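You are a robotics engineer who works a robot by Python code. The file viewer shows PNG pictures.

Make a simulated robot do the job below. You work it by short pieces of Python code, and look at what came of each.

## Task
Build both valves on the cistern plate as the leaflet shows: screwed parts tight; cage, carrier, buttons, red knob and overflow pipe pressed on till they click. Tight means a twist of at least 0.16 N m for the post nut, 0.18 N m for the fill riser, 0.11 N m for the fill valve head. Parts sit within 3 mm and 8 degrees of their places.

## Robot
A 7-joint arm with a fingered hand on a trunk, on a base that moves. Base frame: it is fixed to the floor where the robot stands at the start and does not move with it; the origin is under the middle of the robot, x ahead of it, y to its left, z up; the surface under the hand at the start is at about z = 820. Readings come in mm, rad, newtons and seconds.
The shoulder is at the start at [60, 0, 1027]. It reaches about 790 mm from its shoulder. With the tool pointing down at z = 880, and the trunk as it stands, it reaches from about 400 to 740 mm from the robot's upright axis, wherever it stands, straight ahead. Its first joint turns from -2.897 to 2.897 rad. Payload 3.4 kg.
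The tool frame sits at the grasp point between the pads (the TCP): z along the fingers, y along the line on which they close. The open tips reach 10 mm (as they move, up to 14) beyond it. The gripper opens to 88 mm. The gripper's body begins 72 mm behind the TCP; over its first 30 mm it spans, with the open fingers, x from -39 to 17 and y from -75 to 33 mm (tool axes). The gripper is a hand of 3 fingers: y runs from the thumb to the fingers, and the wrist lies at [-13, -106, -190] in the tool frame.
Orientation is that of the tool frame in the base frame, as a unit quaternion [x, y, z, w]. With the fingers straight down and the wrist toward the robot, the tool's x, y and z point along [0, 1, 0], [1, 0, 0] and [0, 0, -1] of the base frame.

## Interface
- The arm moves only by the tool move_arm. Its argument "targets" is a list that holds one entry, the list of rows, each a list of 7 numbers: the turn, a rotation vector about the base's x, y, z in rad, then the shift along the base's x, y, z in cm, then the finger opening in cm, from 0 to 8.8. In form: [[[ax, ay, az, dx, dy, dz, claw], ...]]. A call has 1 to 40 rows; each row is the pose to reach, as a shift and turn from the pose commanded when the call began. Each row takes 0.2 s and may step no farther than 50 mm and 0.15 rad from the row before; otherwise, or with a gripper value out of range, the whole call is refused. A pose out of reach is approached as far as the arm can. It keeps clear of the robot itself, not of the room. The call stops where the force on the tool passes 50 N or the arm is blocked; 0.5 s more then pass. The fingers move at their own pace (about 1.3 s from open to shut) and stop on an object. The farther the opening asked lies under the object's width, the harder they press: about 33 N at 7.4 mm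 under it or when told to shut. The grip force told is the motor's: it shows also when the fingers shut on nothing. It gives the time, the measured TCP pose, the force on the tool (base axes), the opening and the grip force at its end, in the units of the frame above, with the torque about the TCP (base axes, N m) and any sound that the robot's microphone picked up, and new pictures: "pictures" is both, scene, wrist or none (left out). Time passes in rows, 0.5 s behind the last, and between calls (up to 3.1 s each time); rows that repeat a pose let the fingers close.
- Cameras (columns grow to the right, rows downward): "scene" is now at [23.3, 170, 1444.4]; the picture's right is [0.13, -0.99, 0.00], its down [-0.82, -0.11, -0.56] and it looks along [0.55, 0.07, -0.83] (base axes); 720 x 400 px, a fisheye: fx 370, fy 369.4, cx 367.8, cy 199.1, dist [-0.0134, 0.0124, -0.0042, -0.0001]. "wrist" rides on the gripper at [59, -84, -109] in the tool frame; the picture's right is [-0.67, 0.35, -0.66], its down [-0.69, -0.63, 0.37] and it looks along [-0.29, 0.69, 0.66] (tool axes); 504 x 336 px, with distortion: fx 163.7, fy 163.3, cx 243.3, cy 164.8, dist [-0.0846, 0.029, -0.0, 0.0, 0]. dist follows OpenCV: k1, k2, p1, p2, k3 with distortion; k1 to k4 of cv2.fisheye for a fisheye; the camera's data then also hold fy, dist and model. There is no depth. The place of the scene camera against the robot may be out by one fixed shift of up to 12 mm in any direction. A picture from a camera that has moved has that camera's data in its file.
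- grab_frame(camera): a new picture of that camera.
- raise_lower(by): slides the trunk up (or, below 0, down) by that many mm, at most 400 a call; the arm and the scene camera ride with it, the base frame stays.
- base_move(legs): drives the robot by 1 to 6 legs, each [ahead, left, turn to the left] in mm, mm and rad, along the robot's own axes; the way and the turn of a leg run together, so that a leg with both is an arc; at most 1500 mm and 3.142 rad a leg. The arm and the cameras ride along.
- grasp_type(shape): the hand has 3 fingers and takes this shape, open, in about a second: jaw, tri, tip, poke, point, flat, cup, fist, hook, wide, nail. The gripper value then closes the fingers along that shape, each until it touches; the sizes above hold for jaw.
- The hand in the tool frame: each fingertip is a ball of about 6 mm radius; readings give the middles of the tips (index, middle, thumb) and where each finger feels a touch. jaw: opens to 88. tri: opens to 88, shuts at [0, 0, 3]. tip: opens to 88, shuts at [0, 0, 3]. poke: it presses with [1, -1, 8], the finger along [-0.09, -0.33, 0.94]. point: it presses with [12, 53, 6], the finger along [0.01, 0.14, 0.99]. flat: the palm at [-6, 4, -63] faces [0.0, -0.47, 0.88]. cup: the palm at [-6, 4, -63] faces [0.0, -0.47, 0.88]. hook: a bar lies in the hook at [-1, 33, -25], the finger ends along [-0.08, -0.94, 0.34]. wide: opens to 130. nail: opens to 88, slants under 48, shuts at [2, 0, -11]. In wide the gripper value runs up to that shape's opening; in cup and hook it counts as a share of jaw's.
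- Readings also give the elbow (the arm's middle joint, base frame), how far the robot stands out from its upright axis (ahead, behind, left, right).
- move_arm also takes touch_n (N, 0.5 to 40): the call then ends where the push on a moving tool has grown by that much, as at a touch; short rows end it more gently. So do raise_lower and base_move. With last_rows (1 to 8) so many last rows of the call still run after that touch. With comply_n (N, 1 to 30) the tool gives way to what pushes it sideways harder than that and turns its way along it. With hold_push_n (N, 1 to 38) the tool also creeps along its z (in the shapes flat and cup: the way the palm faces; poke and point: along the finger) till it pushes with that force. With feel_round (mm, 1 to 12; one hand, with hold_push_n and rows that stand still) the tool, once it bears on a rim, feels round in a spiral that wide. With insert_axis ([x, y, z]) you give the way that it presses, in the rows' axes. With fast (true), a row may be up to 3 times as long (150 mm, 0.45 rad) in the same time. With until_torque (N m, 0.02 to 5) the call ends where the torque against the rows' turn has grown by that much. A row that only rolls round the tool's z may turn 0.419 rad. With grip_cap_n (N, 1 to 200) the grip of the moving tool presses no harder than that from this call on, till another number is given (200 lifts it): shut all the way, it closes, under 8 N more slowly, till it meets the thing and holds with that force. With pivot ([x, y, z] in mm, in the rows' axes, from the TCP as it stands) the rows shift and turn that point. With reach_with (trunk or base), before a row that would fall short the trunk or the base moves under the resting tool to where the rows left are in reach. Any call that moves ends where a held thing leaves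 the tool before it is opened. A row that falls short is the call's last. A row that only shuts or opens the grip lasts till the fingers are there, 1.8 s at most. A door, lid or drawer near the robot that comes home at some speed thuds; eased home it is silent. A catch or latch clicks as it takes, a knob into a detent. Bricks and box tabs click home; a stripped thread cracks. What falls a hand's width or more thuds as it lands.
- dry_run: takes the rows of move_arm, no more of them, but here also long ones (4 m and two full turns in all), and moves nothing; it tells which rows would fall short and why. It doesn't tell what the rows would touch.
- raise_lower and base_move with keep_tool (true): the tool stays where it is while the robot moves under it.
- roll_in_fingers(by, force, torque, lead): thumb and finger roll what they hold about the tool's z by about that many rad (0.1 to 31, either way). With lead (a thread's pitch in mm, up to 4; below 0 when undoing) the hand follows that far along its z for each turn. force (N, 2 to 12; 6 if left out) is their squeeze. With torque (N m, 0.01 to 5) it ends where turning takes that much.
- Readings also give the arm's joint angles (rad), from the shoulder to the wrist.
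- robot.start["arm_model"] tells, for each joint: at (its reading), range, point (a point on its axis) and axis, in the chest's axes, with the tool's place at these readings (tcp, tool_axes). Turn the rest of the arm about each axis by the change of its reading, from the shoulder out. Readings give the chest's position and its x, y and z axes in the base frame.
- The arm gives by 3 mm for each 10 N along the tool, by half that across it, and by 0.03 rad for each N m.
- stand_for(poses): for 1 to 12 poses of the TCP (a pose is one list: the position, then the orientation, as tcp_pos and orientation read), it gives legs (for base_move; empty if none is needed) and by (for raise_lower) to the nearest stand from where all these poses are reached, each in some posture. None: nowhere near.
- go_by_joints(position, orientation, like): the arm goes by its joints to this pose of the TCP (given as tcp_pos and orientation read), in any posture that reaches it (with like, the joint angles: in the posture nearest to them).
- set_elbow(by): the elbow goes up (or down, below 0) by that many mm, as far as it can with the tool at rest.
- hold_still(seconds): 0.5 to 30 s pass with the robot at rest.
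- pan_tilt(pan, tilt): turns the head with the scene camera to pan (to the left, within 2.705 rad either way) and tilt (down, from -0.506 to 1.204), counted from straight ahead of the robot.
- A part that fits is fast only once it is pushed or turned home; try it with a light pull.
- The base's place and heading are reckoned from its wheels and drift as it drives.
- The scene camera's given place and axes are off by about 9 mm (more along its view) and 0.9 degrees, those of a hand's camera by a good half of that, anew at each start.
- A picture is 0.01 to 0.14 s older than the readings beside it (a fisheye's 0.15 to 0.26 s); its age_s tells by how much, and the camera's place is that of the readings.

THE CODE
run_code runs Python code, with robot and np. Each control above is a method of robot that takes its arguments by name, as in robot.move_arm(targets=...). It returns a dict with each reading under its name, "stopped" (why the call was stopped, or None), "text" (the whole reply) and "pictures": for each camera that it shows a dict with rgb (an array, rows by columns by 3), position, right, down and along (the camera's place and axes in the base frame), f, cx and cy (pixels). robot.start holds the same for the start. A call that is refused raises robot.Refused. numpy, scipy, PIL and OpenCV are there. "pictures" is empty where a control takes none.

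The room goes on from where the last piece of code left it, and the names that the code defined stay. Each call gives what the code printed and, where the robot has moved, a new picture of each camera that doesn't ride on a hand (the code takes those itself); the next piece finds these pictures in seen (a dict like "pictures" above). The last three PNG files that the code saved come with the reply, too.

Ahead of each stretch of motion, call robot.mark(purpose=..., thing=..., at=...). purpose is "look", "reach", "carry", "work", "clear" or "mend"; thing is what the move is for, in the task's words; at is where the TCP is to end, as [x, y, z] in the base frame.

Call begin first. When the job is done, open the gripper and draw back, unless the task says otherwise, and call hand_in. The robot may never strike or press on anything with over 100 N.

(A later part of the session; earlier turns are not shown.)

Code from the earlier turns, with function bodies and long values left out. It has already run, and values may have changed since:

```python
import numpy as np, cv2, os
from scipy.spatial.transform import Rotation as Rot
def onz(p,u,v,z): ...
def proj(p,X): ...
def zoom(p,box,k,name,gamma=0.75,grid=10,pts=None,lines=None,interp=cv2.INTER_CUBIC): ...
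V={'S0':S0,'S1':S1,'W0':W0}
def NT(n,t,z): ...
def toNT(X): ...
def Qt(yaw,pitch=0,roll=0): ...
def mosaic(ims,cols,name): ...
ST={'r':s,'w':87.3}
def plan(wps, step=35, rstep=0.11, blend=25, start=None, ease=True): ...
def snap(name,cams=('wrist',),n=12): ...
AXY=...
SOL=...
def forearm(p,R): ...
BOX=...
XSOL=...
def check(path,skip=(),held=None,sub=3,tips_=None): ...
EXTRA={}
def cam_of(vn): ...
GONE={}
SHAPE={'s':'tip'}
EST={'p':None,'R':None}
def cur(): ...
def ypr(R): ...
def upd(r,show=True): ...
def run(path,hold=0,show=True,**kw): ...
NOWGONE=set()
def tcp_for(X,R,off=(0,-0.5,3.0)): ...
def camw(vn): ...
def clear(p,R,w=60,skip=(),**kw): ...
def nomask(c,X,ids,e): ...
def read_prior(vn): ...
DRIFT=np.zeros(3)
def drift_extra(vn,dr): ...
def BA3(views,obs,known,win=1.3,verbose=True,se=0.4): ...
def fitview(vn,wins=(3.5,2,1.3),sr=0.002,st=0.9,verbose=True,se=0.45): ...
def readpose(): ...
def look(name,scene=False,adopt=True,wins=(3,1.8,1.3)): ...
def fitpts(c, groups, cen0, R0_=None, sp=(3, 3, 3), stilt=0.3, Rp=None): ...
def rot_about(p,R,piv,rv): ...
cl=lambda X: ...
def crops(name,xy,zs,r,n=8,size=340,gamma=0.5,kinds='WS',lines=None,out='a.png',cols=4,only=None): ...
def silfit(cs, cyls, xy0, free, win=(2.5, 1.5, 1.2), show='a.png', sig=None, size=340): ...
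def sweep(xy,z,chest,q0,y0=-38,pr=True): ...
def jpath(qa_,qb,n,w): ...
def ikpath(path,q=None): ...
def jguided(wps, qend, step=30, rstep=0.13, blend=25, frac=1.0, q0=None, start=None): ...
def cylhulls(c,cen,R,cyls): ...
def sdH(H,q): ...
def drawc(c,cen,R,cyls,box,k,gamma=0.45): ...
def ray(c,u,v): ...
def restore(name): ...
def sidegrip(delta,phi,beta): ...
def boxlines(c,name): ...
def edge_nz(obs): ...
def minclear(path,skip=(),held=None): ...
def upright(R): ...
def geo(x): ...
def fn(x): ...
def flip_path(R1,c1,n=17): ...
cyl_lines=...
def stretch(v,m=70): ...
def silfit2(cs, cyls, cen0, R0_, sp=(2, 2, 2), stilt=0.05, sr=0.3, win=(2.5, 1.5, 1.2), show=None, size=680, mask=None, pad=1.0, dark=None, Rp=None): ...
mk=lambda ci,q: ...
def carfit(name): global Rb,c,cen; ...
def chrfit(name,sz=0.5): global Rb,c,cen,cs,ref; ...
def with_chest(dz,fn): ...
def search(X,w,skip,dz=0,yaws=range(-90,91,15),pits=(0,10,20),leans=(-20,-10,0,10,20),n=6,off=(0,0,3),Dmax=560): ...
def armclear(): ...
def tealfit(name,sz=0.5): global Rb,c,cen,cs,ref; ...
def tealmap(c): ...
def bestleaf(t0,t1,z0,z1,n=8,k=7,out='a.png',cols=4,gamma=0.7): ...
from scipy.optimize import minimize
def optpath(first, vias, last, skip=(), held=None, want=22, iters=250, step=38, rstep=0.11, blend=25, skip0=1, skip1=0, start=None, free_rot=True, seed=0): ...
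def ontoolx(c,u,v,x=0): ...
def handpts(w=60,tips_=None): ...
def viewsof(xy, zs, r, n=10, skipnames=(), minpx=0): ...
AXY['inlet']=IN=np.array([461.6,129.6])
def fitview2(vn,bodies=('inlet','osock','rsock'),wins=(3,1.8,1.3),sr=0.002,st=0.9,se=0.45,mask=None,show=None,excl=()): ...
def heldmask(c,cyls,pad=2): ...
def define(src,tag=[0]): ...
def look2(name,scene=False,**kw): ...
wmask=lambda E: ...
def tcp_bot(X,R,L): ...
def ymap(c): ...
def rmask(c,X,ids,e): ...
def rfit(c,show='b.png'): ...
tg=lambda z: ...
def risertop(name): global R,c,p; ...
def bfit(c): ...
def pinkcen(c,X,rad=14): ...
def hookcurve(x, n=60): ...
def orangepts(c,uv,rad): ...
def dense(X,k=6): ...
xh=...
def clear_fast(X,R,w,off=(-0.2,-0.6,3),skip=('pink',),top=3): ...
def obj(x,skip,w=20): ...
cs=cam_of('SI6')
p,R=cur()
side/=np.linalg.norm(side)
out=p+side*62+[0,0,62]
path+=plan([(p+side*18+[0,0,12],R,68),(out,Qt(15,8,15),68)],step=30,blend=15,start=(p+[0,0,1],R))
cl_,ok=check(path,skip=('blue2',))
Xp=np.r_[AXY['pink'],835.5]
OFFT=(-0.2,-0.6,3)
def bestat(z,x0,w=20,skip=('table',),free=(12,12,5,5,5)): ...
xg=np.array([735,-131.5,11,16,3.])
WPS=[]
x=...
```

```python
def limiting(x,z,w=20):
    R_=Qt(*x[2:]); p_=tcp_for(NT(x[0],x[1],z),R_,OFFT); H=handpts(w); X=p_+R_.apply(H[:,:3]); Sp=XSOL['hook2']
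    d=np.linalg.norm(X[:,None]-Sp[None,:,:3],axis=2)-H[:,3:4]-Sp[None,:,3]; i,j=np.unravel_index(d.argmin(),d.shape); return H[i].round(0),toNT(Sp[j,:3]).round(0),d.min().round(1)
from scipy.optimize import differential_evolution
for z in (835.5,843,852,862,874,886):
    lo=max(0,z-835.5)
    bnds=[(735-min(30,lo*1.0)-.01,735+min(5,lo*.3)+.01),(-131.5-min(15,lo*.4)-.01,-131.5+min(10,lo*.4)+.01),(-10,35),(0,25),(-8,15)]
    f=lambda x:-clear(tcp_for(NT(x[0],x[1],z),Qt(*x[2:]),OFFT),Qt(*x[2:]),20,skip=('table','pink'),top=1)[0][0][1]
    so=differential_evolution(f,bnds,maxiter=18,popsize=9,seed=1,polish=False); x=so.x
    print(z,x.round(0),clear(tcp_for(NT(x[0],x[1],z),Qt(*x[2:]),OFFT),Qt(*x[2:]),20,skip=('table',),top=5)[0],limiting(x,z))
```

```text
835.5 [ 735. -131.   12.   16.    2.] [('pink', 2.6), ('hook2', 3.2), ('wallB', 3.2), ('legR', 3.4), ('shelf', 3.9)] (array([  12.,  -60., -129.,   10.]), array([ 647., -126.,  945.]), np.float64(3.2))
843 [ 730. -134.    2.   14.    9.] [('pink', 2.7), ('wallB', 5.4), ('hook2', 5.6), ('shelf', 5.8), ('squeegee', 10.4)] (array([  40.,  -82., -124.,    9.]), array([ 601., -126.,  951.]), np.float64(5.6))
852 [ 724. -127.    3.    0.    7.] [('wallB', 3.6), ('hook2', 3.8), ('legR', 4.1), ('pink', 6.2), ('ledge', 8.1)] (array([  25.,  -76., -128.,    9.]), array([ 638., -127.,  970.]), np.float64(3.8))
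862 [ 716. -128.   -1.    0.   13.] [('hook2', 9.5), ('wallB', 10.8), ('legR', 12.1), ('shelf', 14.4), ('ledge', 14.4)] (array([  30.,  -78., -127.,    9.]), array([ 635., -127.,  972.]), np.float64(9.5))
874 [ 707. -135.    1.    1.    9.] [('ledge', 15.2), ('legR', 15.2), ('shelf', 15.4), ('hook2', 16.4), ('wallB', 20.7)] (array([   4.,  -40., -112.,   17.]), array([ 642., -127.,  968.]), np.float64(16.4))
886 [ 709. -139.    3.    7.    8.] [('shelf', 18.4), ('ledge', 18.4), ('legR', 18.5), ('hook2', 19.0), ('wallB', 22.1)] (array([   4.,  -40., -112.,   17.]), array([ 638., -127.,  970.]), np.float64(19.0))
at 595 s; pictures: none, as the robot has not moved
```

```python
R1=Qt(5,9,7); P1=tcp_for(NT(711,-139,895),R1,OFFT)
p,R=cur()
path=optpath([],[(NT(600,-85,1000),(10,8,10),50),(NT(700,-138,985),(6,9,8),22)],[(P1+[0,0,30],R1,20),(P1,R1,20)],want=20,step=36,skip0=0,skip1=2,iters=200)
cl_,ok=check(path); print([clear(*a,top=1)[0][0] for a in path])
if ok and cl_>13:
    robot.mark(purpose='reach',thing='pink plunger',at=list(tcp_for(Xp,Qt(11,16,3),OFFT)))
    r=run(path,hold=1); print(armclear())
    snap('M6',('wrist','scene')); GONE['WM6']=set(NOWGONE); GONE['SM6']=set(NOWGONE); EXTRA['WM6']=read_prior('WM6')+drift_extra('WM6',DRIFT)
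    c=camw('WM6'); print(c['pose'][0],readpose()[0])
    Ls=sum([boxlines(c,b) for b in ('legR','ledge','shelf')],[])+[proj(c,hookcurve(xh))]+cyl_lines(c,np.r_[AXY['pink'],0],Rot.identity(),SOL['pink'])
    zoom(c,(0,0,504,336),3,'a.png',gamma=0.55,grid=20,lines=Ls)
    zoom(c,(0,0,504,336),3,'b.png',gamma=0.55,grid=0)
```

```text
vias [[622.0, 2.0, 1008.0, 13.0, 8.0, 15.0], [676.0, -20.0, 971.0, 13.0, 8.0, 15.0]] min clear 20.5 len 375
rows 11 D 315 513 [('ledge', (16.4, 10)), ('legR', (16.6, 10)), ('hook2', (18.5, 5)), ('wallB', (21.7, 9)), ('shelf', (23.0, 10))] | every row is in reach
[('riser2', 60.1), ('hook2', 60.1), ('hook2', 40.6), ('hook2', 23.2), ('hook2', 21.1), ('hook2', 20.4), ('hook2', 26.9), ('hook2', 23.3), ('ledge', 22.5), ('ledge', 16.6), ('ledge', 16.4)]
t 598.0 stop: None | tcp [726.01542556  20.20187517 900.6       ] ypr [ 5.22 -9.2   6.71] F [0.0, 0.7, 0.1] T [0.04, -0.01, -0.02] w 21.3 g 0.0
   > joints allow a turn about the tool's z of: [0.698, -0.349]
   q [2.712, -1.297, 2.124, 1.176, -1.178, -0.92, 1.819] chest z 1111.8 tips [[-0.5, 16.1, 3.4], [-7.2, -2.8, -40.4], [0.3, -16.6, 1.7]]
   read-est [ 1.7 -0.4  2.5] [-0.0038 -0.0048  0.003 ]
(array([ 342.7,   79.1, 1167.8]), [('riser2', np.float64(143.6)), ('chrome2', np.float64(170.5))])
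[724.63297307  20.92702702 900.37641292] [726.01542556  20.20187517 900.6       ]
at 598 s; pictures: scene, a.png, b.png
```

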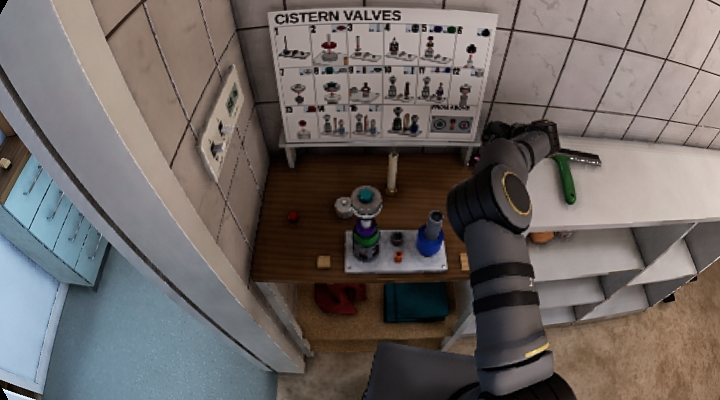

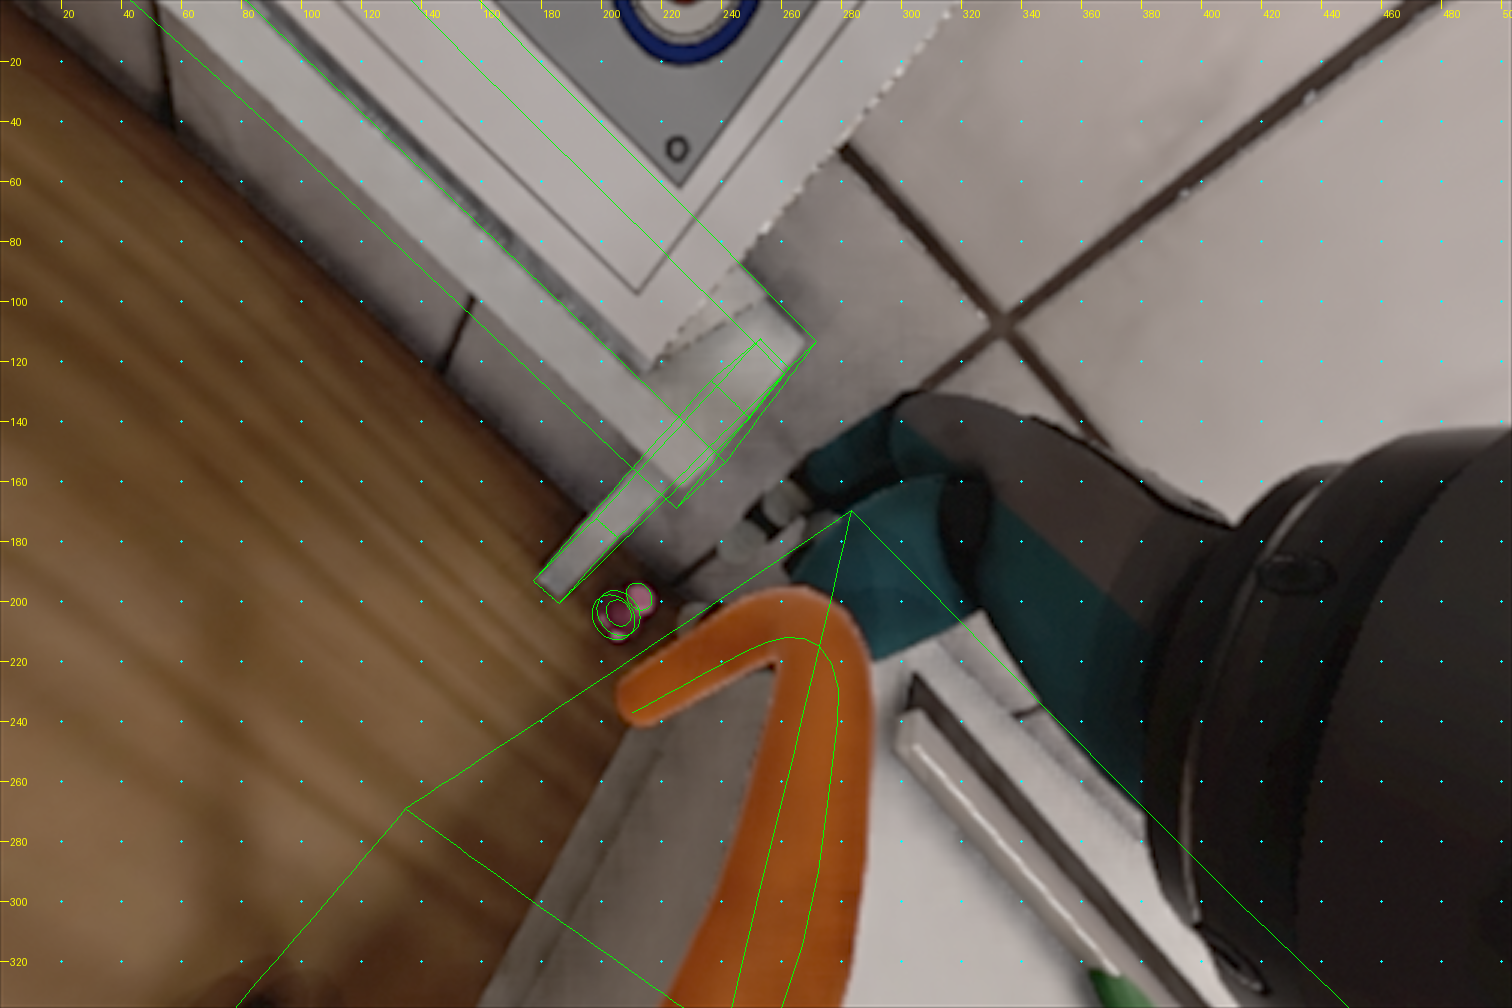

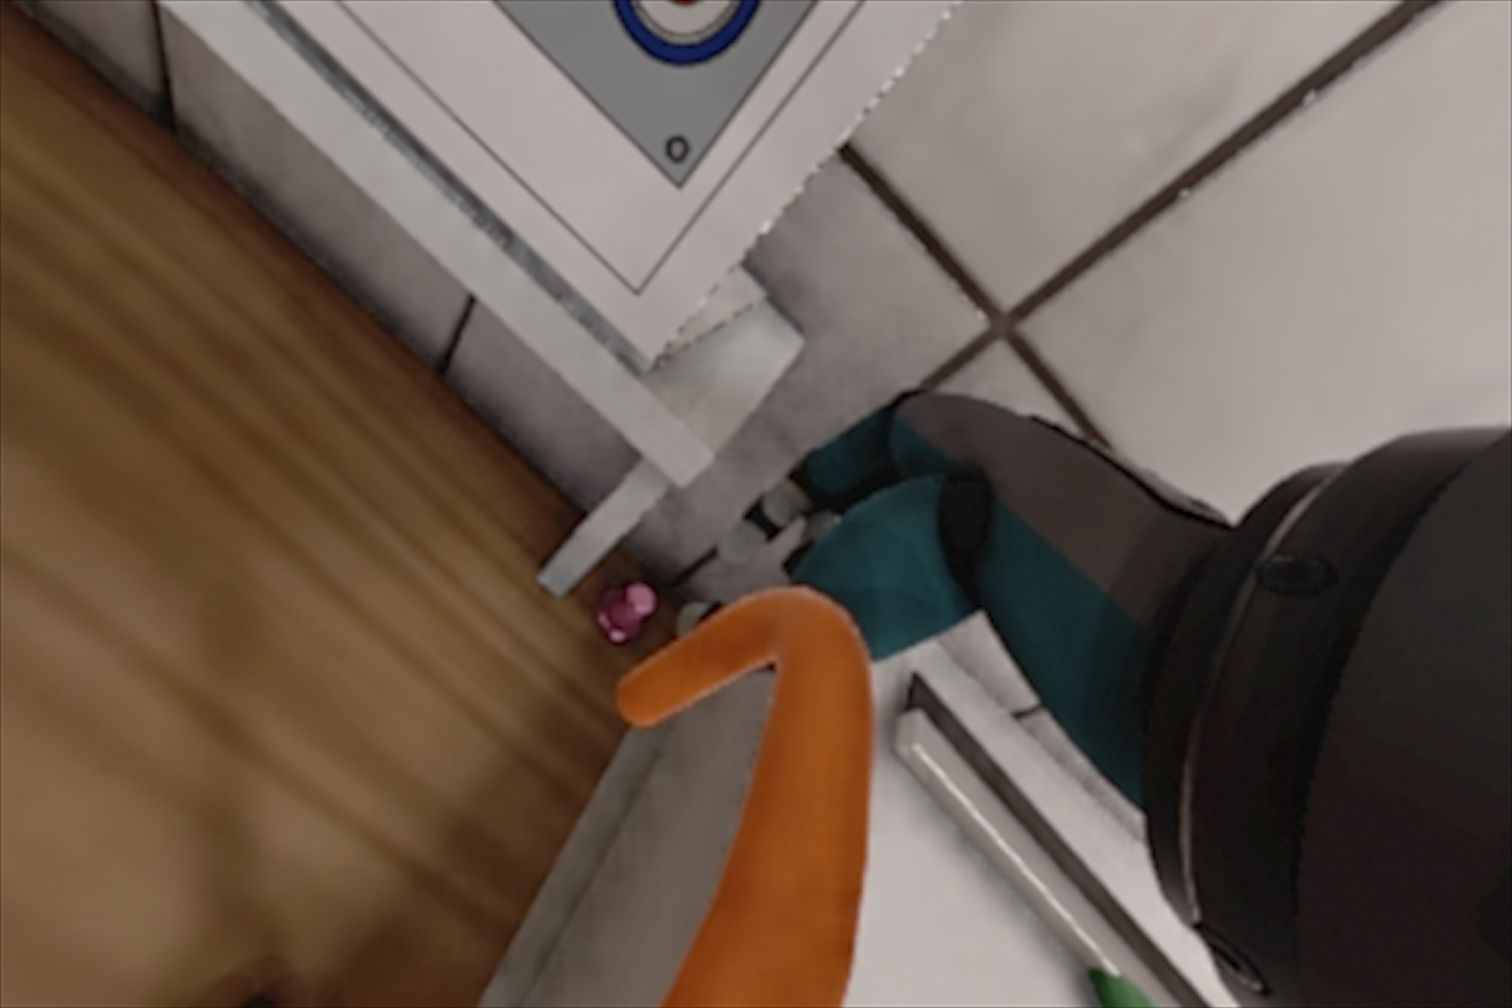

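```python
c=camw('WM6'); EST['p'],EST['R']=c['pose']
zoom(c,(170,140,250,230),11,'a.png',gamma=0.45,grid=5)
zoom(c,(150,195,330,336),6,'b.png',gamma=0.5,grid=10)
for nm,uv,z in [('wall',(60,53),819.5),('wall',(130,113),819.5),('wall',(190,168),819.5),('wall',(222,193),819.5),('shelf foot',(160,333),819.5),('shelf foot',(208,245),819.5),('leg',(179.5,193),819.5),('leg',(186.5,199.5),819.5),('ledge',(227.5,162.5),937.5),('ledge',(238,152),953),('ledge',(267.5,114),953)]:
    print(nm,toNT(onz(c,*uv,z)).round(1))
c2=dict(c); rgb=np.asarray(c['rgb'],float)
cp,Rp=silfit2([c],[(10.2,0,4),(6,4,21.3)],np.r_[AXY['pink'],819.6],Rot.identity(),sp=(2,2,0.2),stilt=0.003,sr=0.4,show='c.png')
print(toNT(cp))
```

```text
wall [761.  134.2 819.5]
wall [765.3  27.2 819.5]
wall [766.  -83.2 819.5]
wall [ 771.7 -141.9  819.5]
shelf foot [ 617.9 -163.1  819.5]
shelf foot [ 697.  -162.4  819.5]
leg [724.5 -97.6 819.5]
leg [ 724.1 -109.3  819.5]
ledge [ 684.2 -108.6  937.5]
ledge [ 676.9 -108.   953. ]
ledge [ 759. -107.  953.]
  n [41] cen [747.19  32.33 819.59] axis [-0. -0.  1.] dr -0.32 sd [0.26 0.16 0.2  0.   0.   0.13] mad 0.3
[ 736.01951015 -132.73229522  819.58500954]
at 598 s; pictures: a.png, b.png, c.png
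```

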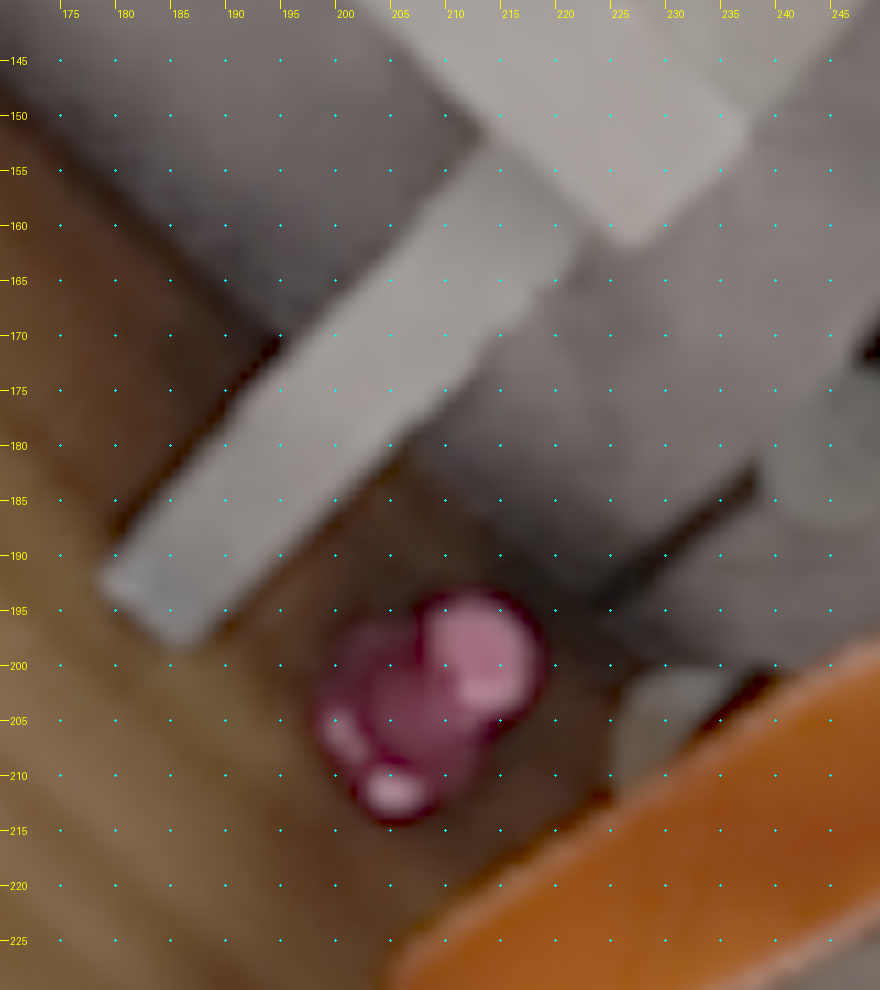

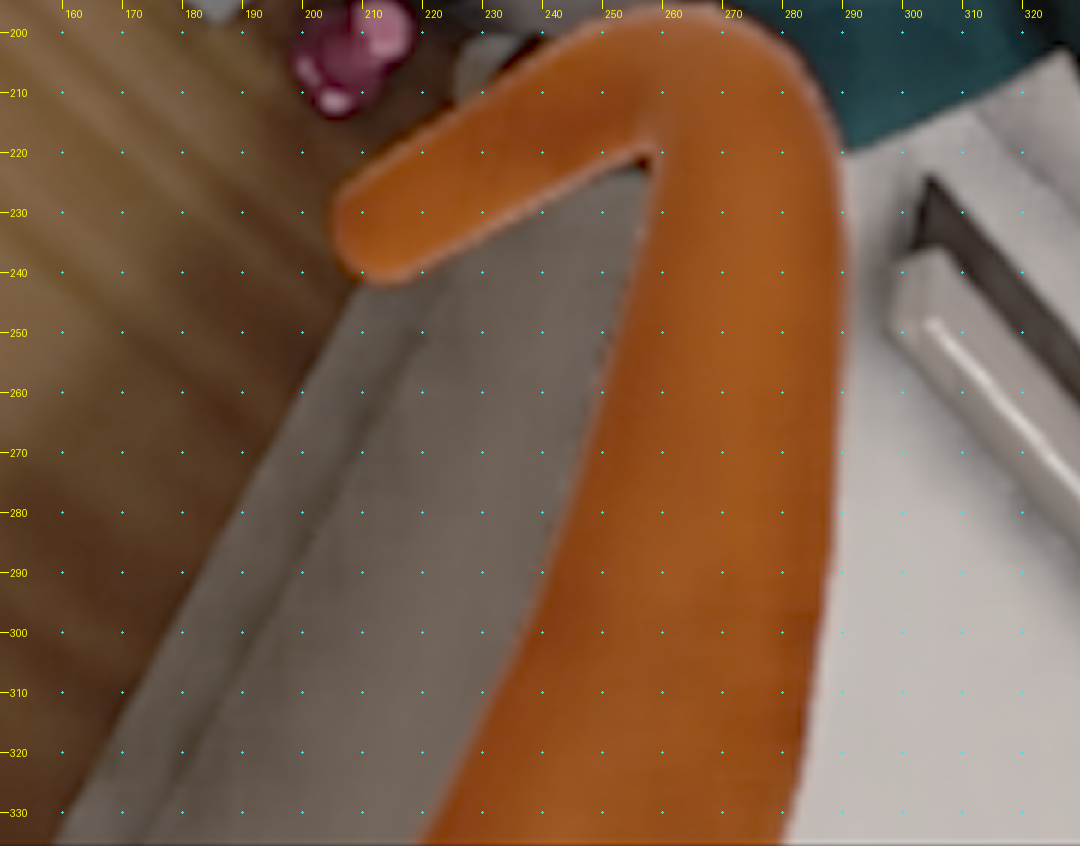

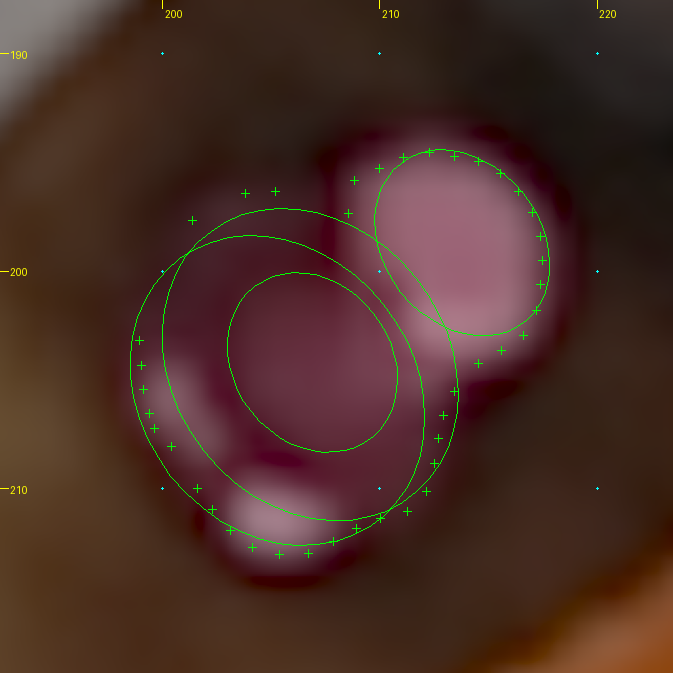

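```python
print(ST, SHAPE, EST)
print(cur())
print({k:v for k,v in SOL.items()})
print(AXY)
```

```text
{'r': {'stopped': None, 'text': "clock: 598.0\ntcp_pos: [725.0, 19.5, 900.6]\norientation: [0.582, 0.807, 0.099, 0.0]\nft_force: [0.0, 0.7, 0.1]\nwrist_torque: [0.04, -0.01, -0.02]\nwidth: 21.3\ngrasp_force: 0.0\nshape: tip\nfingertips: [[-0.5, 16.1, 3.4], [-7.2, -2.8, -40.4], [0.3, -16.6, 1.7]]\njoint angles: [2.712, -1.297, 2.124, 1.176, -1.178, -0.92, 1.819]\nelbow: [342.7, 79.1, 1167.8]\njoints allow a turn about the tool's z of: [0.698, -0.349]\ntrunk travel left (down, up): [-586.0, 4.0]\nrobot x, y, heading: [40.8, 1.8, -0.002]\nstands out: [722.0, 265.0, 262.0, 263.0]\nchest position: [39.1, 3.0, 1111.8]\nchest axes: [[1.0, -0.0043, -0.0002], [0.0043, 1.0, -0.0007], [0.0002, 0.0007, 1.0]]\nhead pan, tilt: [0.199, 0.922]", 'clock': 598.0, 'tcp_pos': [725.0, 19.5, 900.6], 'orientation': [0.582, 0.807, 0.099, 0.0], 'ft_force': [0.0, 0.7, 0.1], 'wrist_torque': [0.04, -0.01, -0.02], 'width': 21.3, 'grasp_force': 0.0, 'shape': 'tip', 'fingertips': [[-0.5, 16.1, 3.4], [-7.2, -2.8, -40.4], [0.3, -16.6, 1.7]], 'joint angles': [2.712, -1.297, 2.124, 1.176, -1.178, -0.92, 1.819], 'elbow': [342.7, 79.1, 1167.8], "joints allow a turn about the tool's z of": [0.698, -0.349], 'trunk travel left (down, up)': [-586.0, 4.0], 'robot x, y, heading': [40.8, 1.8, -0.002], 'stands out': [722.0, 265.0, 262.0, 263.0], 'chest position': [39.1, 3.0, 1111.8], 'chest axes': [[1.0, -0.0043, -0.0002], [0.0043, 1.0, -0.0007], [0.0002, 0.0007, 1.0]], 'head pan, tilt': [0.199, 0.922], 'pictures': {}}, 'w': 20.0} {'s': 'tip'} {'p': array([724.63297307,  20.92702702, 900.37641292]), 'R': Rotation.from_matrix(array([[-0.32359181,  0.93921121,  0.11476346],
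                            [ 0.93922554,  0.30414026,  0.15922967],
                            [ 0.1146461 ,  0.15931419, -0.98054845]]))}
(array([724.63297307,  20.92702702, 900.37641292]), Rotation.from_matrix(array([[-0.32359181,  0.93921121,  0.11476346],
                            [ 0.93922554,  0.30414026,  0.15922967],
                            [ 0.1146461 ,  0.15931419, -0.98054845]])))
{'blue': [(26.9, 820, 859)], 'purple': [(18, 822, 840)], 'teal': [(12, 820, 837)], 'head': [(21, 822, 850)], 'riser': [(14.4, 820, 941.3), (18.8, 820, 834.5)], 'ovf': [(8, 822, 952)], 'green': [(23, 822, 848)], 'cage': [(29, 820, 881.5)], 'nut': [(15.8, 820, 834.3), (7.8, 834, 844)], 'chrome': [(26, 826, 837.5)], 'washer': [(19.4, 820, 824.2)], 'osock': [(13.1, 831, 852.2)], 'inlet': [(10.8, 831, 853.8)], 'rsock': [(7.4, 831, 856.5)], 'wtube': [(9, 821, 935), (21, 821, 825)], 'post': [(4, 831, 983.5)], 'seal': [(21.6, 831, 835)], 'knob': [(11, 822, 836)], 'yellow': [(6.2, 820, 847.8)], 'pink': [(10.3, 819.5, 824), (6, 824, 841)], 'carrier': [(28, 832, 839), (12, 820, 844), (4, 844, 851)], 'seat': [(25, 831, 843.5), (22, 843, 848)], 'ftube': [(9.2, 0, 114.5), (21, 0, 5)], 'piston': [(9.3, 848, 962.5), (21, 848, 853)], 'cage2': [(28.8, 832, 894.5)], 'green2': [(23.7, 893, 919)], 'purple2': [(19, 919, 937)], 'nut2': [(15.3, 970, 985), (7.5, 985, 994.3)], 'carrier2': [(28, 998.5, 1005.5), (12, 985, 1010.2), (3.6, 1010, 1017)], 'chrome2': [(26, 1005, 1018.3)], 'teal2': [(12, 1010, 1027.2)], 'ysock': [(10.2, 820, 827.2)], 'washer2': [(19.4, 831, 835.3)], 'yellow2': [(6.2, 840, 867.6)], 'riser2': [(14.7, 835, 958), (19, 835, 851.5)], 'blue2': [(26.9, 851, 890.7)], 'hsock': [(8, 820, 848)]}
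{'blue': array([533.3 , 479.85]), 'purple': array([566.7079844 , 408.60069542]), 'teal': array([582.86943962, 339.50618395]), 'head': array([528.42083453, 328.7199924 ]), 'riser': array([529.8, 261.8]), 'ovf': array([606.62501236, 235.17978333]), 'green': array([556.40943121, 192.18822963]), 'cage': array([615.99111408, 111.98823855]), 'nut': array([561.65046468,  69.18504615]), 'chrome': array([544.4196114,   2.3016146]), 'washer': array([495.8 , 390.25]), 'osock': array([468.15, 196.5 ]), 'inlet': array([461.6, 129.6]), 'rsock': array([423.55, 187.  ]), 'wtube': array([445.86836311, 355.14835256]), 'post': array([432.1, 256.7]), 'seal': array([387.35132169, 338.41710948]), 'knob': array([481.42672908, 438.74230366]), 'yellow': array([469.3, -16.9]), 'pink': array([745.92766567,  33.30416767]), 'hookbase': array([605.08933896,   9.17728498]), 'carrier': array([414.34351483, 428.9769406 ]), 'seat': array([432.1, 256.7]), 'ftube': array([301.58089712, 253.46836044]), 'piston': array([432.1, 256.7]), 'cage2': array([432.1, 256.7]), 'green2': array([432.1, 256.7]), 'purple2': array([432.1, 256.7]), 'nut2': array([432.1, 256.7]), 'carrier2': array([432.1, 256.7]), 'chrome2': array([432.1, 256.7]), 'teal2': array([432.1, 256.7]), 'ysock': array([469.2, -16.6]), 'washer2': array([461.6, 129.6]), 'yellow2': array([461.6, 129.6]), 'riser2': array([461.6, 129.6]), 'blue2': array([461.6, 129.6]), 'hsock': array([604.80627694,  11.5       ])}
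at 598 s; pictures: none, as the robot has not moved
```

```python
import inspect
c=camw('WM6')
from PIL import Image
img=V['WM6']['rgb']
im=np.clip(255*(np.asarray(img,float)/255)**0.6,0,255).astype('uint8')
Image.fromarray(im).resize((1260,840),Image.BICUBIC).save('a.png')
AXY['pink']=NT(735.7,-132.5,0)[:2]
def wp(z,n,t,y,p,l,w=20):
    R=Qt(y,p,l); return (tcp_for(NT(n,t,z),R,OFFT),R,w)
W1=[wp(886,709,-139,3,7,8),wp(874,707,-135,1,1,9),wp(862,716,-128,-1,0,13),wp(852,724,-127,3,0,7)]
W2=[wp(843,730,-134,2,14,9),wp(835.5,735.5,-132.3,12,16,2)]
pa=plan(W1+W2,step=8,rstep=0.06,blend=3,ease=False)
print(check(pa,skip=('pink','table')))
for p,R,w in pa: print(toNT(p).round(0),ypr(R),clear(p,R,w,skip=('pink','table'),top=3)[0])
print(ikpath(pa).round(2)[::3])
```

```text
rows 15 D 513 546 [('hook2', (-12.1, 9)), ('wallB', (2.8, 14)), ('shelf', (3.3, 14)), ('legR', (4.5, 14)), ('ledge', (8.7, 7))] | every row is in reach
(-12.1, True)
[ 710. -139.  893.] [ 3.71 -7.7   7.58] [('ledge', 17.0), ('legR', 17.2), ('hook2', 20.0)]
[ 709. -138.  886.] [ 2.43 -5.33  8.3 ] [('ledge', 16.8), ('legR', 17.0), ('shelf', 17.2)]
[ 708. -136.  879.] [ 1.38 -2.16  8.83] [('ledge', 15.4), ('legR', 15.6), ('shelf', 15.7)]
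[ 710. -133.  873.] [ 0.39 -0.71 10.22] [('legR', 14.4), ('ledge', 14.5), ('hook2', 14.7)]
[ 715. -130.  868.] [-0.56 -0.23 12.12] [('hook2', 11.4), ('legR', 12.6), ('wallB', 13.3)]
[ 719. -128.  862.] [ 0.   -0.04 11.5 ] [('hook2', 7.6), ('wallB', 9.2), ('legR', 10.2)]
[ 722. -128.  858.] [ 1.87 -0.04  8.69] [('hook2', 5.1), ('wallB', 5.5), ('legR', 6.5)]
[ 725. -128.  854.] [ 2.93 -1.33  7.18] [('hook2', 0.6), ('wallB', 3.5), ('legR', 4.8)]
[ 726. -130.  852.] [ 2.72 -4.67  7.63] [('hook2', -8.7), ('wallB', 3.9), ('legR', 7.3)]
[ 728. -131.  850.] [ 2.49 -8.    8.1 ] [('hook2', -9.8), ('wallB', 4.4), ('legR', 9.8)]
[ 729. -133.  848.] [  2.23 -11.34   8.59] [('hook2', -0.9), ('wallB', 5.0), ('shelf', 9.2)]
[ 730. -134.  846.] [  2.71 -14.09   8.5 ] [('hook2', 4.9), ('wallB', 5.3), ('shelf', 5.9)]
[ 732. -134.  843.] [  5.71 -14.89   6.42] [('wallB', 4.4), ('hook2', 4.6), ('shelf', 4.7)]
[ 734. -133.  841.] [  8.84 -15.5    4.23] [('wallB', 3.5), ('shelf', 3.8), ('hook2', 4.1)]
[ 735. -132.  839.] [ 12. -16.   2.] [('wallB', 2.8), ('shelf', 3.3), ('hook2', 3.3)]
[[ 2.56 -1.47  1.45  1.33 -0.59 -1.33  2.09]
 [ 2.59 -1.47  1.42  1.24 -0.67 -1.35  2.25]
 [ 2.61 -1.47  1.41  1.18 -0.67 -1.31  2.25]
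 [ 2.57 -1.47  1.52  1.26 -0.56 -1.22  2.08]
 [ 2.56 -1.47  1.6   1.3  -0.42 -1.2   1.89]]
at 598 s; pictures: scene, a.png
```

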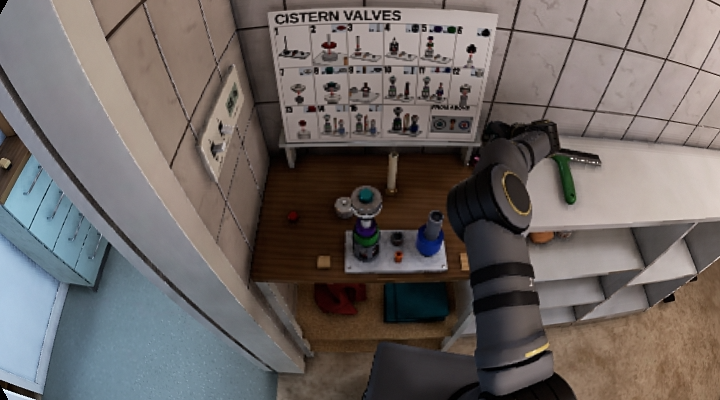

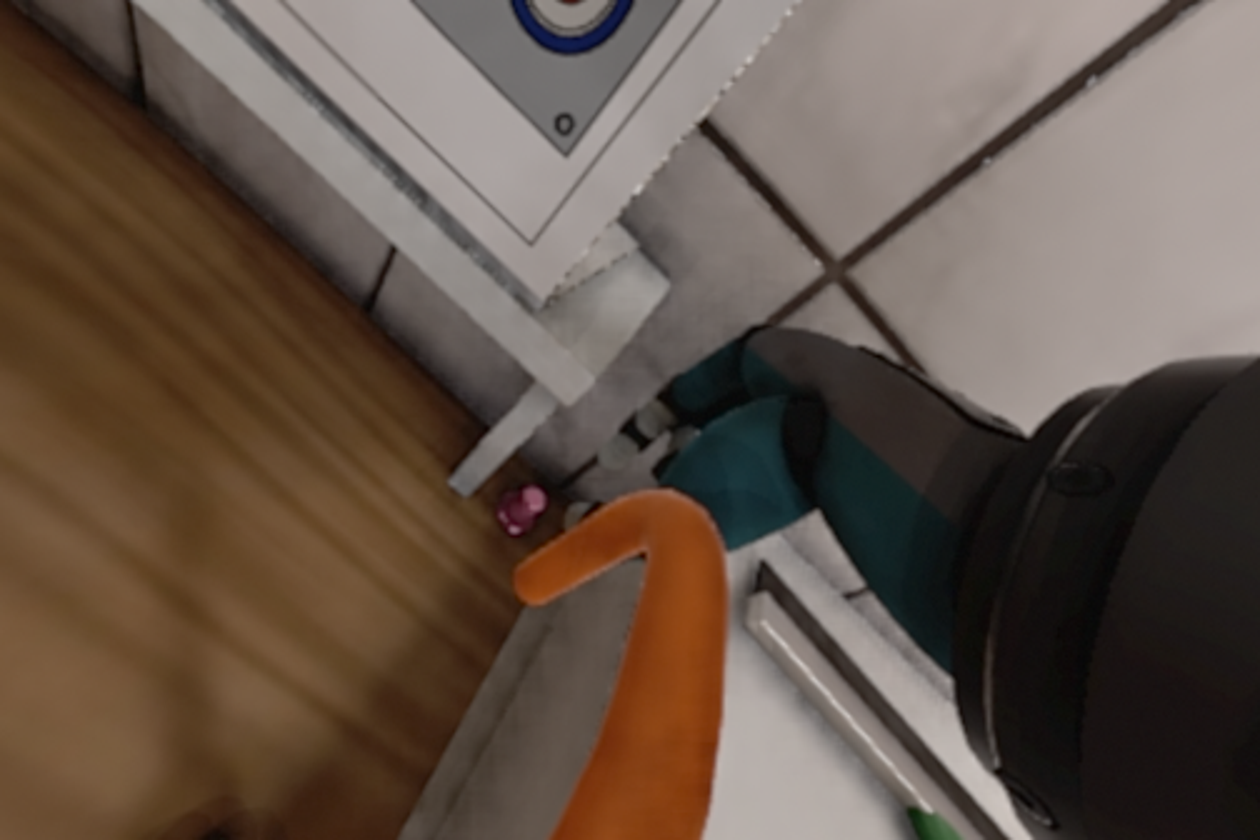

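```python
for x,z in [((724,-127,3,0,7),852),((726,-130,2.7,4.7,7.6),849),((728,-131,2.5,8,8.1),847),((729,-133,2.2,11.3,8.6),845),((730,-134,2,14,9),843),((735.5,-132.3,12,16,2),835.5)]:
    print(x,z,limiting(np.array(x,float),z))
Sp=XSOL['hook2']; print(np.array([[*toNT(s[:3]),s[3]] for s in Sp]).round(0)[::3])
```

```text
(724, -127, 3, 0, 7) 852 (array([   9.,  -70., -122.,   10.]), array([ 642., -127.,  968.]), np.float64(3.8))
(726, -130, 2.7, 4.7, 7.6) 849 (array([  25.,  -76., -128.,    9.]), array([ 638., -127.,  970.]), np.float64(-8.8))
(728, -131, 2.5, 8, 8.1) 847 (array([  25.,  -76., -128.,    9.]), array([ 635., -127.,  972.]), np.float64(-10.0))
(729, -133, 2.2, 11.3, 8.6) 845 (array([  25.,  -76., -128.,    9.]), array([ 631., -127.,  973.]), np.float64(-1.2))
(730, -134, 2, 14, 9) 843 (array([  12.,  -60., -129.,   10.]), array([ 647., -127.,  958.]), np.float64(5.2))
(735.5, -132.3, 12, 16, 2) 835.5 (array([  45.,  -84., -123.,    9.]), array([ 600., -126.,  933.]), np.float64(3.3))
[[ 593. -122.  820.    5.]
 [ 594. -122.  838.    5.]
 [ 595. -123.  856.    5.]
 [ 596. -124.  874.    5.]
 [ 597. -124.  891.    5.]
 [ 598. -125.  909.    5.]
 [ 599. -125.  927.    5.]
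 [ 600. -126.  945.    5.]
 [ 602. -126.  961.    5.]
 [ 609. -127.  970.    5.]
 [ 620. -127.  973.    5.]
 [ 628. -127.  973.    5.]
 [ 638. -127.  970.    5.]
 [ 646. -127.  962.    5.]
 [ 647. -126.  950.    5.]
 [ 646. -126.  937.    5.]]
at 598 s; pictures: none, as the robot has not moved
```

```python
print({k:(np.round(v[0]).tolist(),np.round(v[1]).tolist()) for k,v in BOX.items()})
print(list(XSOL.keys()), NOWGONE)
H=handpts(20); print(H.shape)
import time
t0=time.time()
for i in range(50): clear(*wp(843,730,-134,2,14,9),skip=('pink',))
print((time.time()-t0)/50)
```

```text
{'table': ([414, -172, 700], [800.0, 402.0, 820.0]), 'wallL': ([380, 400, 0], [900, 500, 2000]), 'panel': ([455, 368, 1070], [692, 402, 1180]), 'wallB': ([766, -900, 0], [900, 500, 2000]), 'shelf': ([480, -900, 0], [795, -175, 906]), 'ledge': ([678.0, -110.0, 938.0], [770, 346, 953]), 'legR': ([722, -110, 820], [770, -96, 940]), 'legL': ([722, 332, 820], [770, 348, 940]), 'plate': ([428.0, -15.0, 821.0], [528.0, 198.0, 832.0]), 'leaf0': ([677.0, -92.0, 955.0], [700.0, 334.0, 985.0]), 'leaf1': ([682.0, -92.0, 985.0], [705.0, 334.0, 1015.0]), 'leaf2': ([686.0, -92.0, 1015.0], [709.0, 334.0, 1045.0]), 'leaf3': ([691.0, -92.0, 1045.0], [714.0, 334.0, 1075.0]), 'leaf4': ([696.0, -92.0, 1075.0], [719.0, 334.0, 1105.0]), 'leaf5': ([700.0, -92.0, 1105.0], [723.0, 334.0, 1135.0]), 'leaf6': ([705.0, -92.0, 1135.0], [728.0, 334.0, 1165.0]), 'leaf7': ([710.0, -92.0, 1165.0], [733.0, 334.0, 1195.0]), 'leaf8': ([714.0, -92.0, 1195.0], [737.0, 334.0, 1225.0]), 'leaf9': ([719.0, -92.0, 1225.0], [742.0, 334.0, 1255.0]), 'frame': ([335, 398, 0], [430, 560, 2100]), 'under': ([422, -165, 0], [800, 402, 800]), 'floor': ([-900, -900, -100], [900, 900, 0]), 'squeegee': ([520, -470, 900], [737, -210, 932])}
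['hook2'] {'seat_o', 'carrier', 'riser', 'cage', 'washer', 'yellow', 'blue', 'teal', 'green', 'wtube', 'purple', 'nut', 'seal', 'chrome', 'ftube'}
(142, 4)
0.004626212120056153
at 598 s; pictures: none, as the robot has not moved
```

```python
def mkfast(w):
    H=handpts(w); return H
Hh=mkfast(20)
near_boxes=['table','wallB','shelf','ledge','legR','leaf0','leaf1','leaf2','leaf3','squeegee']
BLO=np.array([BOX[k][0] for k in near_boxes],float); BHI=np.array([BOX[k][1] for k in near_boxes],float)
HK=np.c_[toNT(XSOL['hook2'][:,:3]),XSOL['hook2'][:,3]]
cyl_names=['ovf','riser2','blue2','hsock']
def fc(p,R,H=Hh,fore=True,hk=None):
    X=np.c_[np.array(p)+R.apply(H[:,:3]),H[:,3]]
    if fore:
        fa,D=forearm(p,R); X=np.vstack([X,fa])
    Y=toNT(X[:,:3])
    q=np.maximum(BLO[:,None]-Y[None],Y[None]-BHI[:,None]); db=(np.linalg.norm(np.maximum(q,0),axis=2)+np.minimum(q.max(2),0)-X[None,:,3]).min(1)
    hk=HK if hk is None else hk
    dh=(np.linalg.norm(Y[:,None]-hk[None,:,:3],axis=2)-X[:,None,3]-hk[None,:,3]).min()
    return db,dh
PK=NT(735.7,-132.5,836)
res=[]
for yaw in range(-180,180,10):
  for pit in range(-30,41,5):
    for ln in range(-60,61,10):
        R=Qt(yaw,pit,ln); p=tcp_for(PK,R,OFFT); db,dh=fc(p,R)
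        res.append((min(db[1:].min(),dh),db[1:].min(),dh,yaw,pit,ln,near_boxes[1+db[1:].argmin()]))
res.sort(key=lambda r:-r[0])
for r in res[:40]: print([round(float(v),1) if not isinstance(v,str) else v for v in r])
```

```text
[2.1, 2.1, 19.6, 160.0, -30.0, -20.0, 'ledge']
[0.9, 0.9, 3.6, -50.0, 30.0, 20.0, 'legR']
[0.8, 0.8, 8.6, -50.0, 35.0, 20.0, 'legR']
[0.8, 0.8, 12.9, -50.0, 40.0, 20.0, 'legR']
[-0.0, -0.0, 8.1, -40.0, 40.0, 10.0, 'legR']
[-0.1, -0.1, 3.0, -40.0, 35.0, 10.0, 'legR']
[-0.3, 1.5, -0.3, -60.0, 40.0, 40.0, 'legR']
[-0.5, -0.5, 3.9, -70.0, 40.0, 50.0, 'legR']
[-0.6, -0.6, 3.3, -70.0, 35.0, 50.0, 'legR']
[-0.7, -0.7, 2.6, -70.0, 30.0, 50.0, 'legR']
[-0.8, -0.8, 5.4, -60.0, 25.0, 30.0, 'legR']
[-0.9, -0.9, 9.9, -60.0, 30.0, 30.0, 'legR']
[-0.9, -0.9, 15.6, -60.0, 40.0, 30.0, 'legR']
[-1.0, -1.0, 13.7, -60.0, 35.0, 30.0, 'legR']
[-1.0, 3.0, -1.0, 10.0, 20.0, 0.0, 'legR']
[-1.8, -1.8, 1.6, -50.0, 25.0, 10.0, 'legR']
[-1.9, -1.9, 5.4, -50.0, 30.0, 10.0, 'legR']
[-2.1, -2.1, 2.3, 0.0, 15.0, 10.0, 'shelf']
[-2.2, -2.2, -0.9, -70.0, 25.0, 50.0, 'shelf']
[-2.2, 0.9, -2.2, -50.0, 25.0, 20.0, 'legR']
[-2.2, -2.2, 1.9, 10.0, 10.0, 10.0, 'wallB']
[-2.6, -2.6, 9.2, -80.0, 40.0, 60.0, 'legR']
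[-2.7, 1.2, -2.7, -60.0, 35.0, 40.0, 'legR']
[-2.7, 1.7, -2.7, -40.0, 30.0, 10.0, 'legR']
[-2.8, -2.8, 17.4, -70.0, 40.0, 40.0, 'legR']
[-2.8, -2.8, 12.2, -70.0, 25.0, 40.0, 'legR']
[-2.9, -2.9, 2.7, -80.0, 10.0, 60.0, 'legR']
[-2.9, -2.9, 8.9, -80.0, 35.0, 60.0, 'legR']
[-2.9, -2.9, 16.4, -70.0, 35.0, 40.0, 'legR']
[-2.9, -2.9, 15.1, -70.0, 30.0, 40.0, 'legR']
[-3.1, 0.3, -3.1, 20.0, 10.0, 0.0, 'legR']
[-3.1, -3.1, 5.9, -80.0, 15.0, 60.0, 'legR']
[-3.1, -3.1, 8.3, -80.0, 30.0, 60.0, 'legR']
[-3.2, -3.2, 6.9, -80.0, 20.0, 60.0, 'legR']
[-3.2, -3.2, 7.9, -80.0, 25.0, 60.0, 'legR']
[-3.4, -3.4, 3.2, -60.0, 25.0, 20.0, 'legR']
[-3.5, -3.5, 7.7, -60.0, 30.0, 20.0, 'legR']
[-3.6, -3.6, 11.6, -60.0, 35.0, 20.0, 'legR']
[-3.6, -3.6, 14.6, -60.0, 40.0, 20.0, 'legR']
[-4.0, -4.0, 7.8, -70.0, 20.0, 40.0, 'ledge']
at 598 s; pictures: none, as the robot has not moved
```

```python
BLO[near_boxes.index('legR')]=[723.5,-109.5,820]
Hh18=mkfast(18)
def cl_all(x,H=Hh18,hk=None,z=836,dn=0,dt=0):
    R=Qt(*x[:3]); p=tcp_for(NT(735.7+dn,-132.5+dt,z),R,OFFT); db,dh=fc(p,R,H,hk=hk); return np.r_[db,dh]
names=near_boxes+['hook']
for pmax in (5,10,15,20,25,30):
    best=None
    for x0 in [(-80,pmax,60),(-70,pmax,50),(-60,pmax,40),(-85,pmax,70),(-50,pmax,20),(-75,pmax,75)]:
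        def f(x): 
            c=cl_all([x[0],min(x[1],pmax),x[2]]); c[0]+=0; return -np.sort(c)[0]-0.05*np.sort(c)[1:3].mean()+0.1*max(x[1]-pmax,0)
        so=minimize(f,x0,method='Nelder-Mead',options=dict(maxfev=200,initial_simplex=np.array(x0)+np.vstack([np.zeros(3),np.diag([5,-3,5])])))
        if best is None or so.fun<best.fun: best=so
    x=best.x.copy(); x[1]=min(x[1],pmax); c=cl_all(x); o=np.argsort(c)[:5]
    R=Qt(*x); print(pmax,x.round(0),[(names[i],round(c[i],1)) for i in o],'pinch tilt',round(np.degrees(np.arcsin(R.apply([0,1,0])[2])),1))
```

```text
5 [-85.  -5.  73.] [('legR', np.float64(-0.9)), ('shelf', np.float64(-0.9)), ('hook', np.float64(1.4)), ('table', np.float64(1.4)), ('wallB', np.float64(23.8))] pinch tilt -5.1
10 [-84.  -2.  74.] [('legR', np.float64(-0.9)), ('shelf', np.float64(-0.9)), ('hook', np.float64(1.0)), ('table', np.float64(1.0)), ('wallB', np.float64(23.5))] pinch tilt -2.3
15 [-79.  15.  58.] [('legR', np.float64(-1.0)), ('shelf', np.float64(-1.0)), ('hook', np.float64(4.6)), ('table', np.float64(6.6)), ('ledge', np.float64(15.2))] pinch tilt 15.0
20 [-71.  20.  44.] [('legR', np.float64(-0.4)), ('shelf', np.float64(-0.4)), ('hook', np.float64(3.6)), ('ledge', np.float64(3.6)), ('table', np.float64(5.6))] pinch tilt 20.0
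25 [-55.  25.  26.] [('legR', np.float64(1.9)), ('hook', np.float64(1.9)), ('shelf', np.float64(2.1)), ('table', np.float64(4.5)), ('ledge', np.float64(6.1))] pinch tilt 25.0
30 [-48.  30.  20.] [('legR', np.float64(3.1)), ('hook', np.float64(3.1)), ('table', np.float64(3.4)), ('shelf', np.float64(7.8)), ('ledge', np.float64(8.4))] pinch tilt 30.0
at 598 s; pictures: none, as the robot has not moved
```

```python
print(xh)
B0=toNT(np.r_[AXY['hsock'],820.])
def hook_at(h,lean_follow=True):
    Q=Rot.from_euler('z',np.radians(h)); K=HK.copy(); K[:,:3]=B0+Q.apply(HK[:,:3]-B0); return K
for h in (0,45,60,90,120,135,150,180,210,240,270,300):
    hk=hook_at(h); best=None
    for x0 in [(12,18,2),(0,18,8),(10,25,0),(-10,25,8),(20,20,0)]:
        def f(x):
            c=cl_all(x,hk=hk); c[0]+=2; return -np.sort(c)[0]-0.08*np.minimum(np.sort(c)[1:5],15).mean()+0.25*max(x[1]-16,0)
        so=minimize(f,x0,method='Nelder-Mead',options=dict(maxfev=150,initial_simplex=np.array(x0)+np.vstack([np.zeros(3),np.diag([5,3,4])])))
        if best is None or so.fun<best.fun: best=so
    x=best.x; c=cl_all(x,hk=hk); o=np.argsort(c)[:5]
    R=Qt(*x); 
    up=min(fc(tcp_for(NT(735.7-0.25*d,-132.5,836+d),R,OFFT),R,Hh18,hk=hk)[1] for d in range(0,80,5))
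    print(h,x.round(0),[(names[i],round(float(c[i]),1)) for i in o],'hook',round(c[-1],1),'on way up',round(up,1))
```

```text
[604.80627694  11.5          0.21412889   0.06815595  -0.01902307  46.29399227 974.8089924   17.54323537 931.        ]
0 [13. 16.  1.] [('wallB', 3.1), ('hook', 3.1), ('legR', 3.9), ('shelf', 4.7), ('table', 6.7)] hook 3.1 on way up -11.5
45 [ 6. 19.  1.] [('wallB', 3.7), ('hook', 3.7), ('legR', 3.7), ('shelf', 4.8), ('table', 6.1)] hook 3.7 on way up -11.0
60 [13. 15. -1.] [('hook', 1.2), ('legR', 1.6), ('wallB', 3.0), ('table', 6.8), ('shelf', 7.1)] hook 1.2 on way up -11.8
90 [10. 16.  2.] [('hook', 2.5), ('wallB', 2.5), ('shelf', 4.4), ('legR', 4.7), ('table', 6.7)] hook 2.5 on way up -20.6
120 [ 9. 18.  1.] [('wallB', 4.1), ('legR', 4.1), ('shelf', 4.1), ('hook', 4.1), ('table', 6.1)] hook 4.1 on way up -14.3
135 [ 8. 19.  1.] [('legR', 4.1), ('shelf', 4.1), ('wallB', 4.1), ('table', 6.0), ('hook', 7.6)] hook 7.6 on way up -5.6
150 [11. 18.  1.] [('shelf', 4.0), ('legR', 4.0), ('hook', 4.0), ('wallB', 4.0), ('table', 6.2)] hook 4.0 on way up -3.9
180 [13. 18.  1.] [('wallB', 4.0), ('shelf', 4.0), ('hook', 4.0), ('legR', 4.0), ('table', 6.3)] hook 4.0 on way up -0.7
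210 [14. 17.  1.] [('legR', 4.0), ('wallB', 4.0), ('shelf', 4.0), ('hook', 4.0), ('table', 6.4)] hook 4.0 on way up 0.7
240 [18. 14.  1.] [('hook', 2.9), ('wallB', 2.9), ('legR', 2.9), ('squeegee', 4.9), ('shelf', 5.4)] hook 2.9 on way up -0.1
270 [21. 11.  2.] [('wallB', 1.6), ('hook', 1.6), ('legR', 1.6), ('squeegee', 4.7), ('shelf', 5.8)] hook 1.6 on way up -1.6
300 [21.  9.  3.] [('hook', 0.7), ('wallB', 0.7), ('legR', 1.7), ('squeegee', 5.8), ('shelf', 5.8)] hook 0.7 on way up -2.2
at 598 s; pictures: none, as the robot has not moved
```

```python
def sph_lines(c,X):
    out=[]
    for x in X:
        d=x[:3]-np.array(c['position']); L=np.linalg.norm(d); d/=L
        if L<=x[3]*1.3: continue
        a=np.cross(d,[0,0,1.]); a/=np.linalg.norm(a); b=np.cross(d,a); th=np.linspace(0,2*np.pi,25); s=x[3]/np.sqrt(1-(x[3]/L)**2)
        out.append(proj(c,x[:3]+s*(np.outer(np.cos(th),a)+np.outer(np.sin(th),b))))
    return out
ims=[]
for vn in ['WK5','WN4']:
    c=camw(vn); p,R=c['pose']; H=handpts(V[vn]['state']['width'],V[vn]['state']['fingertips'])
    X=np.c_[p+R.apply(H[:,:3]),H[:,3]]; X=X[(H[:,2]>-70)]
    ims.append(zoom(c,(210,110,350,240),5,None,gamma=0.5,grid=0))
    ims.append(zoom(c,(210,110,350,240),5,None,gamma=0.5,grid=0,lines=sph_lines(c,X)))
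mosaic(ims,2,'a.png')
```

```text
at 598 s; pictures: a.png
```

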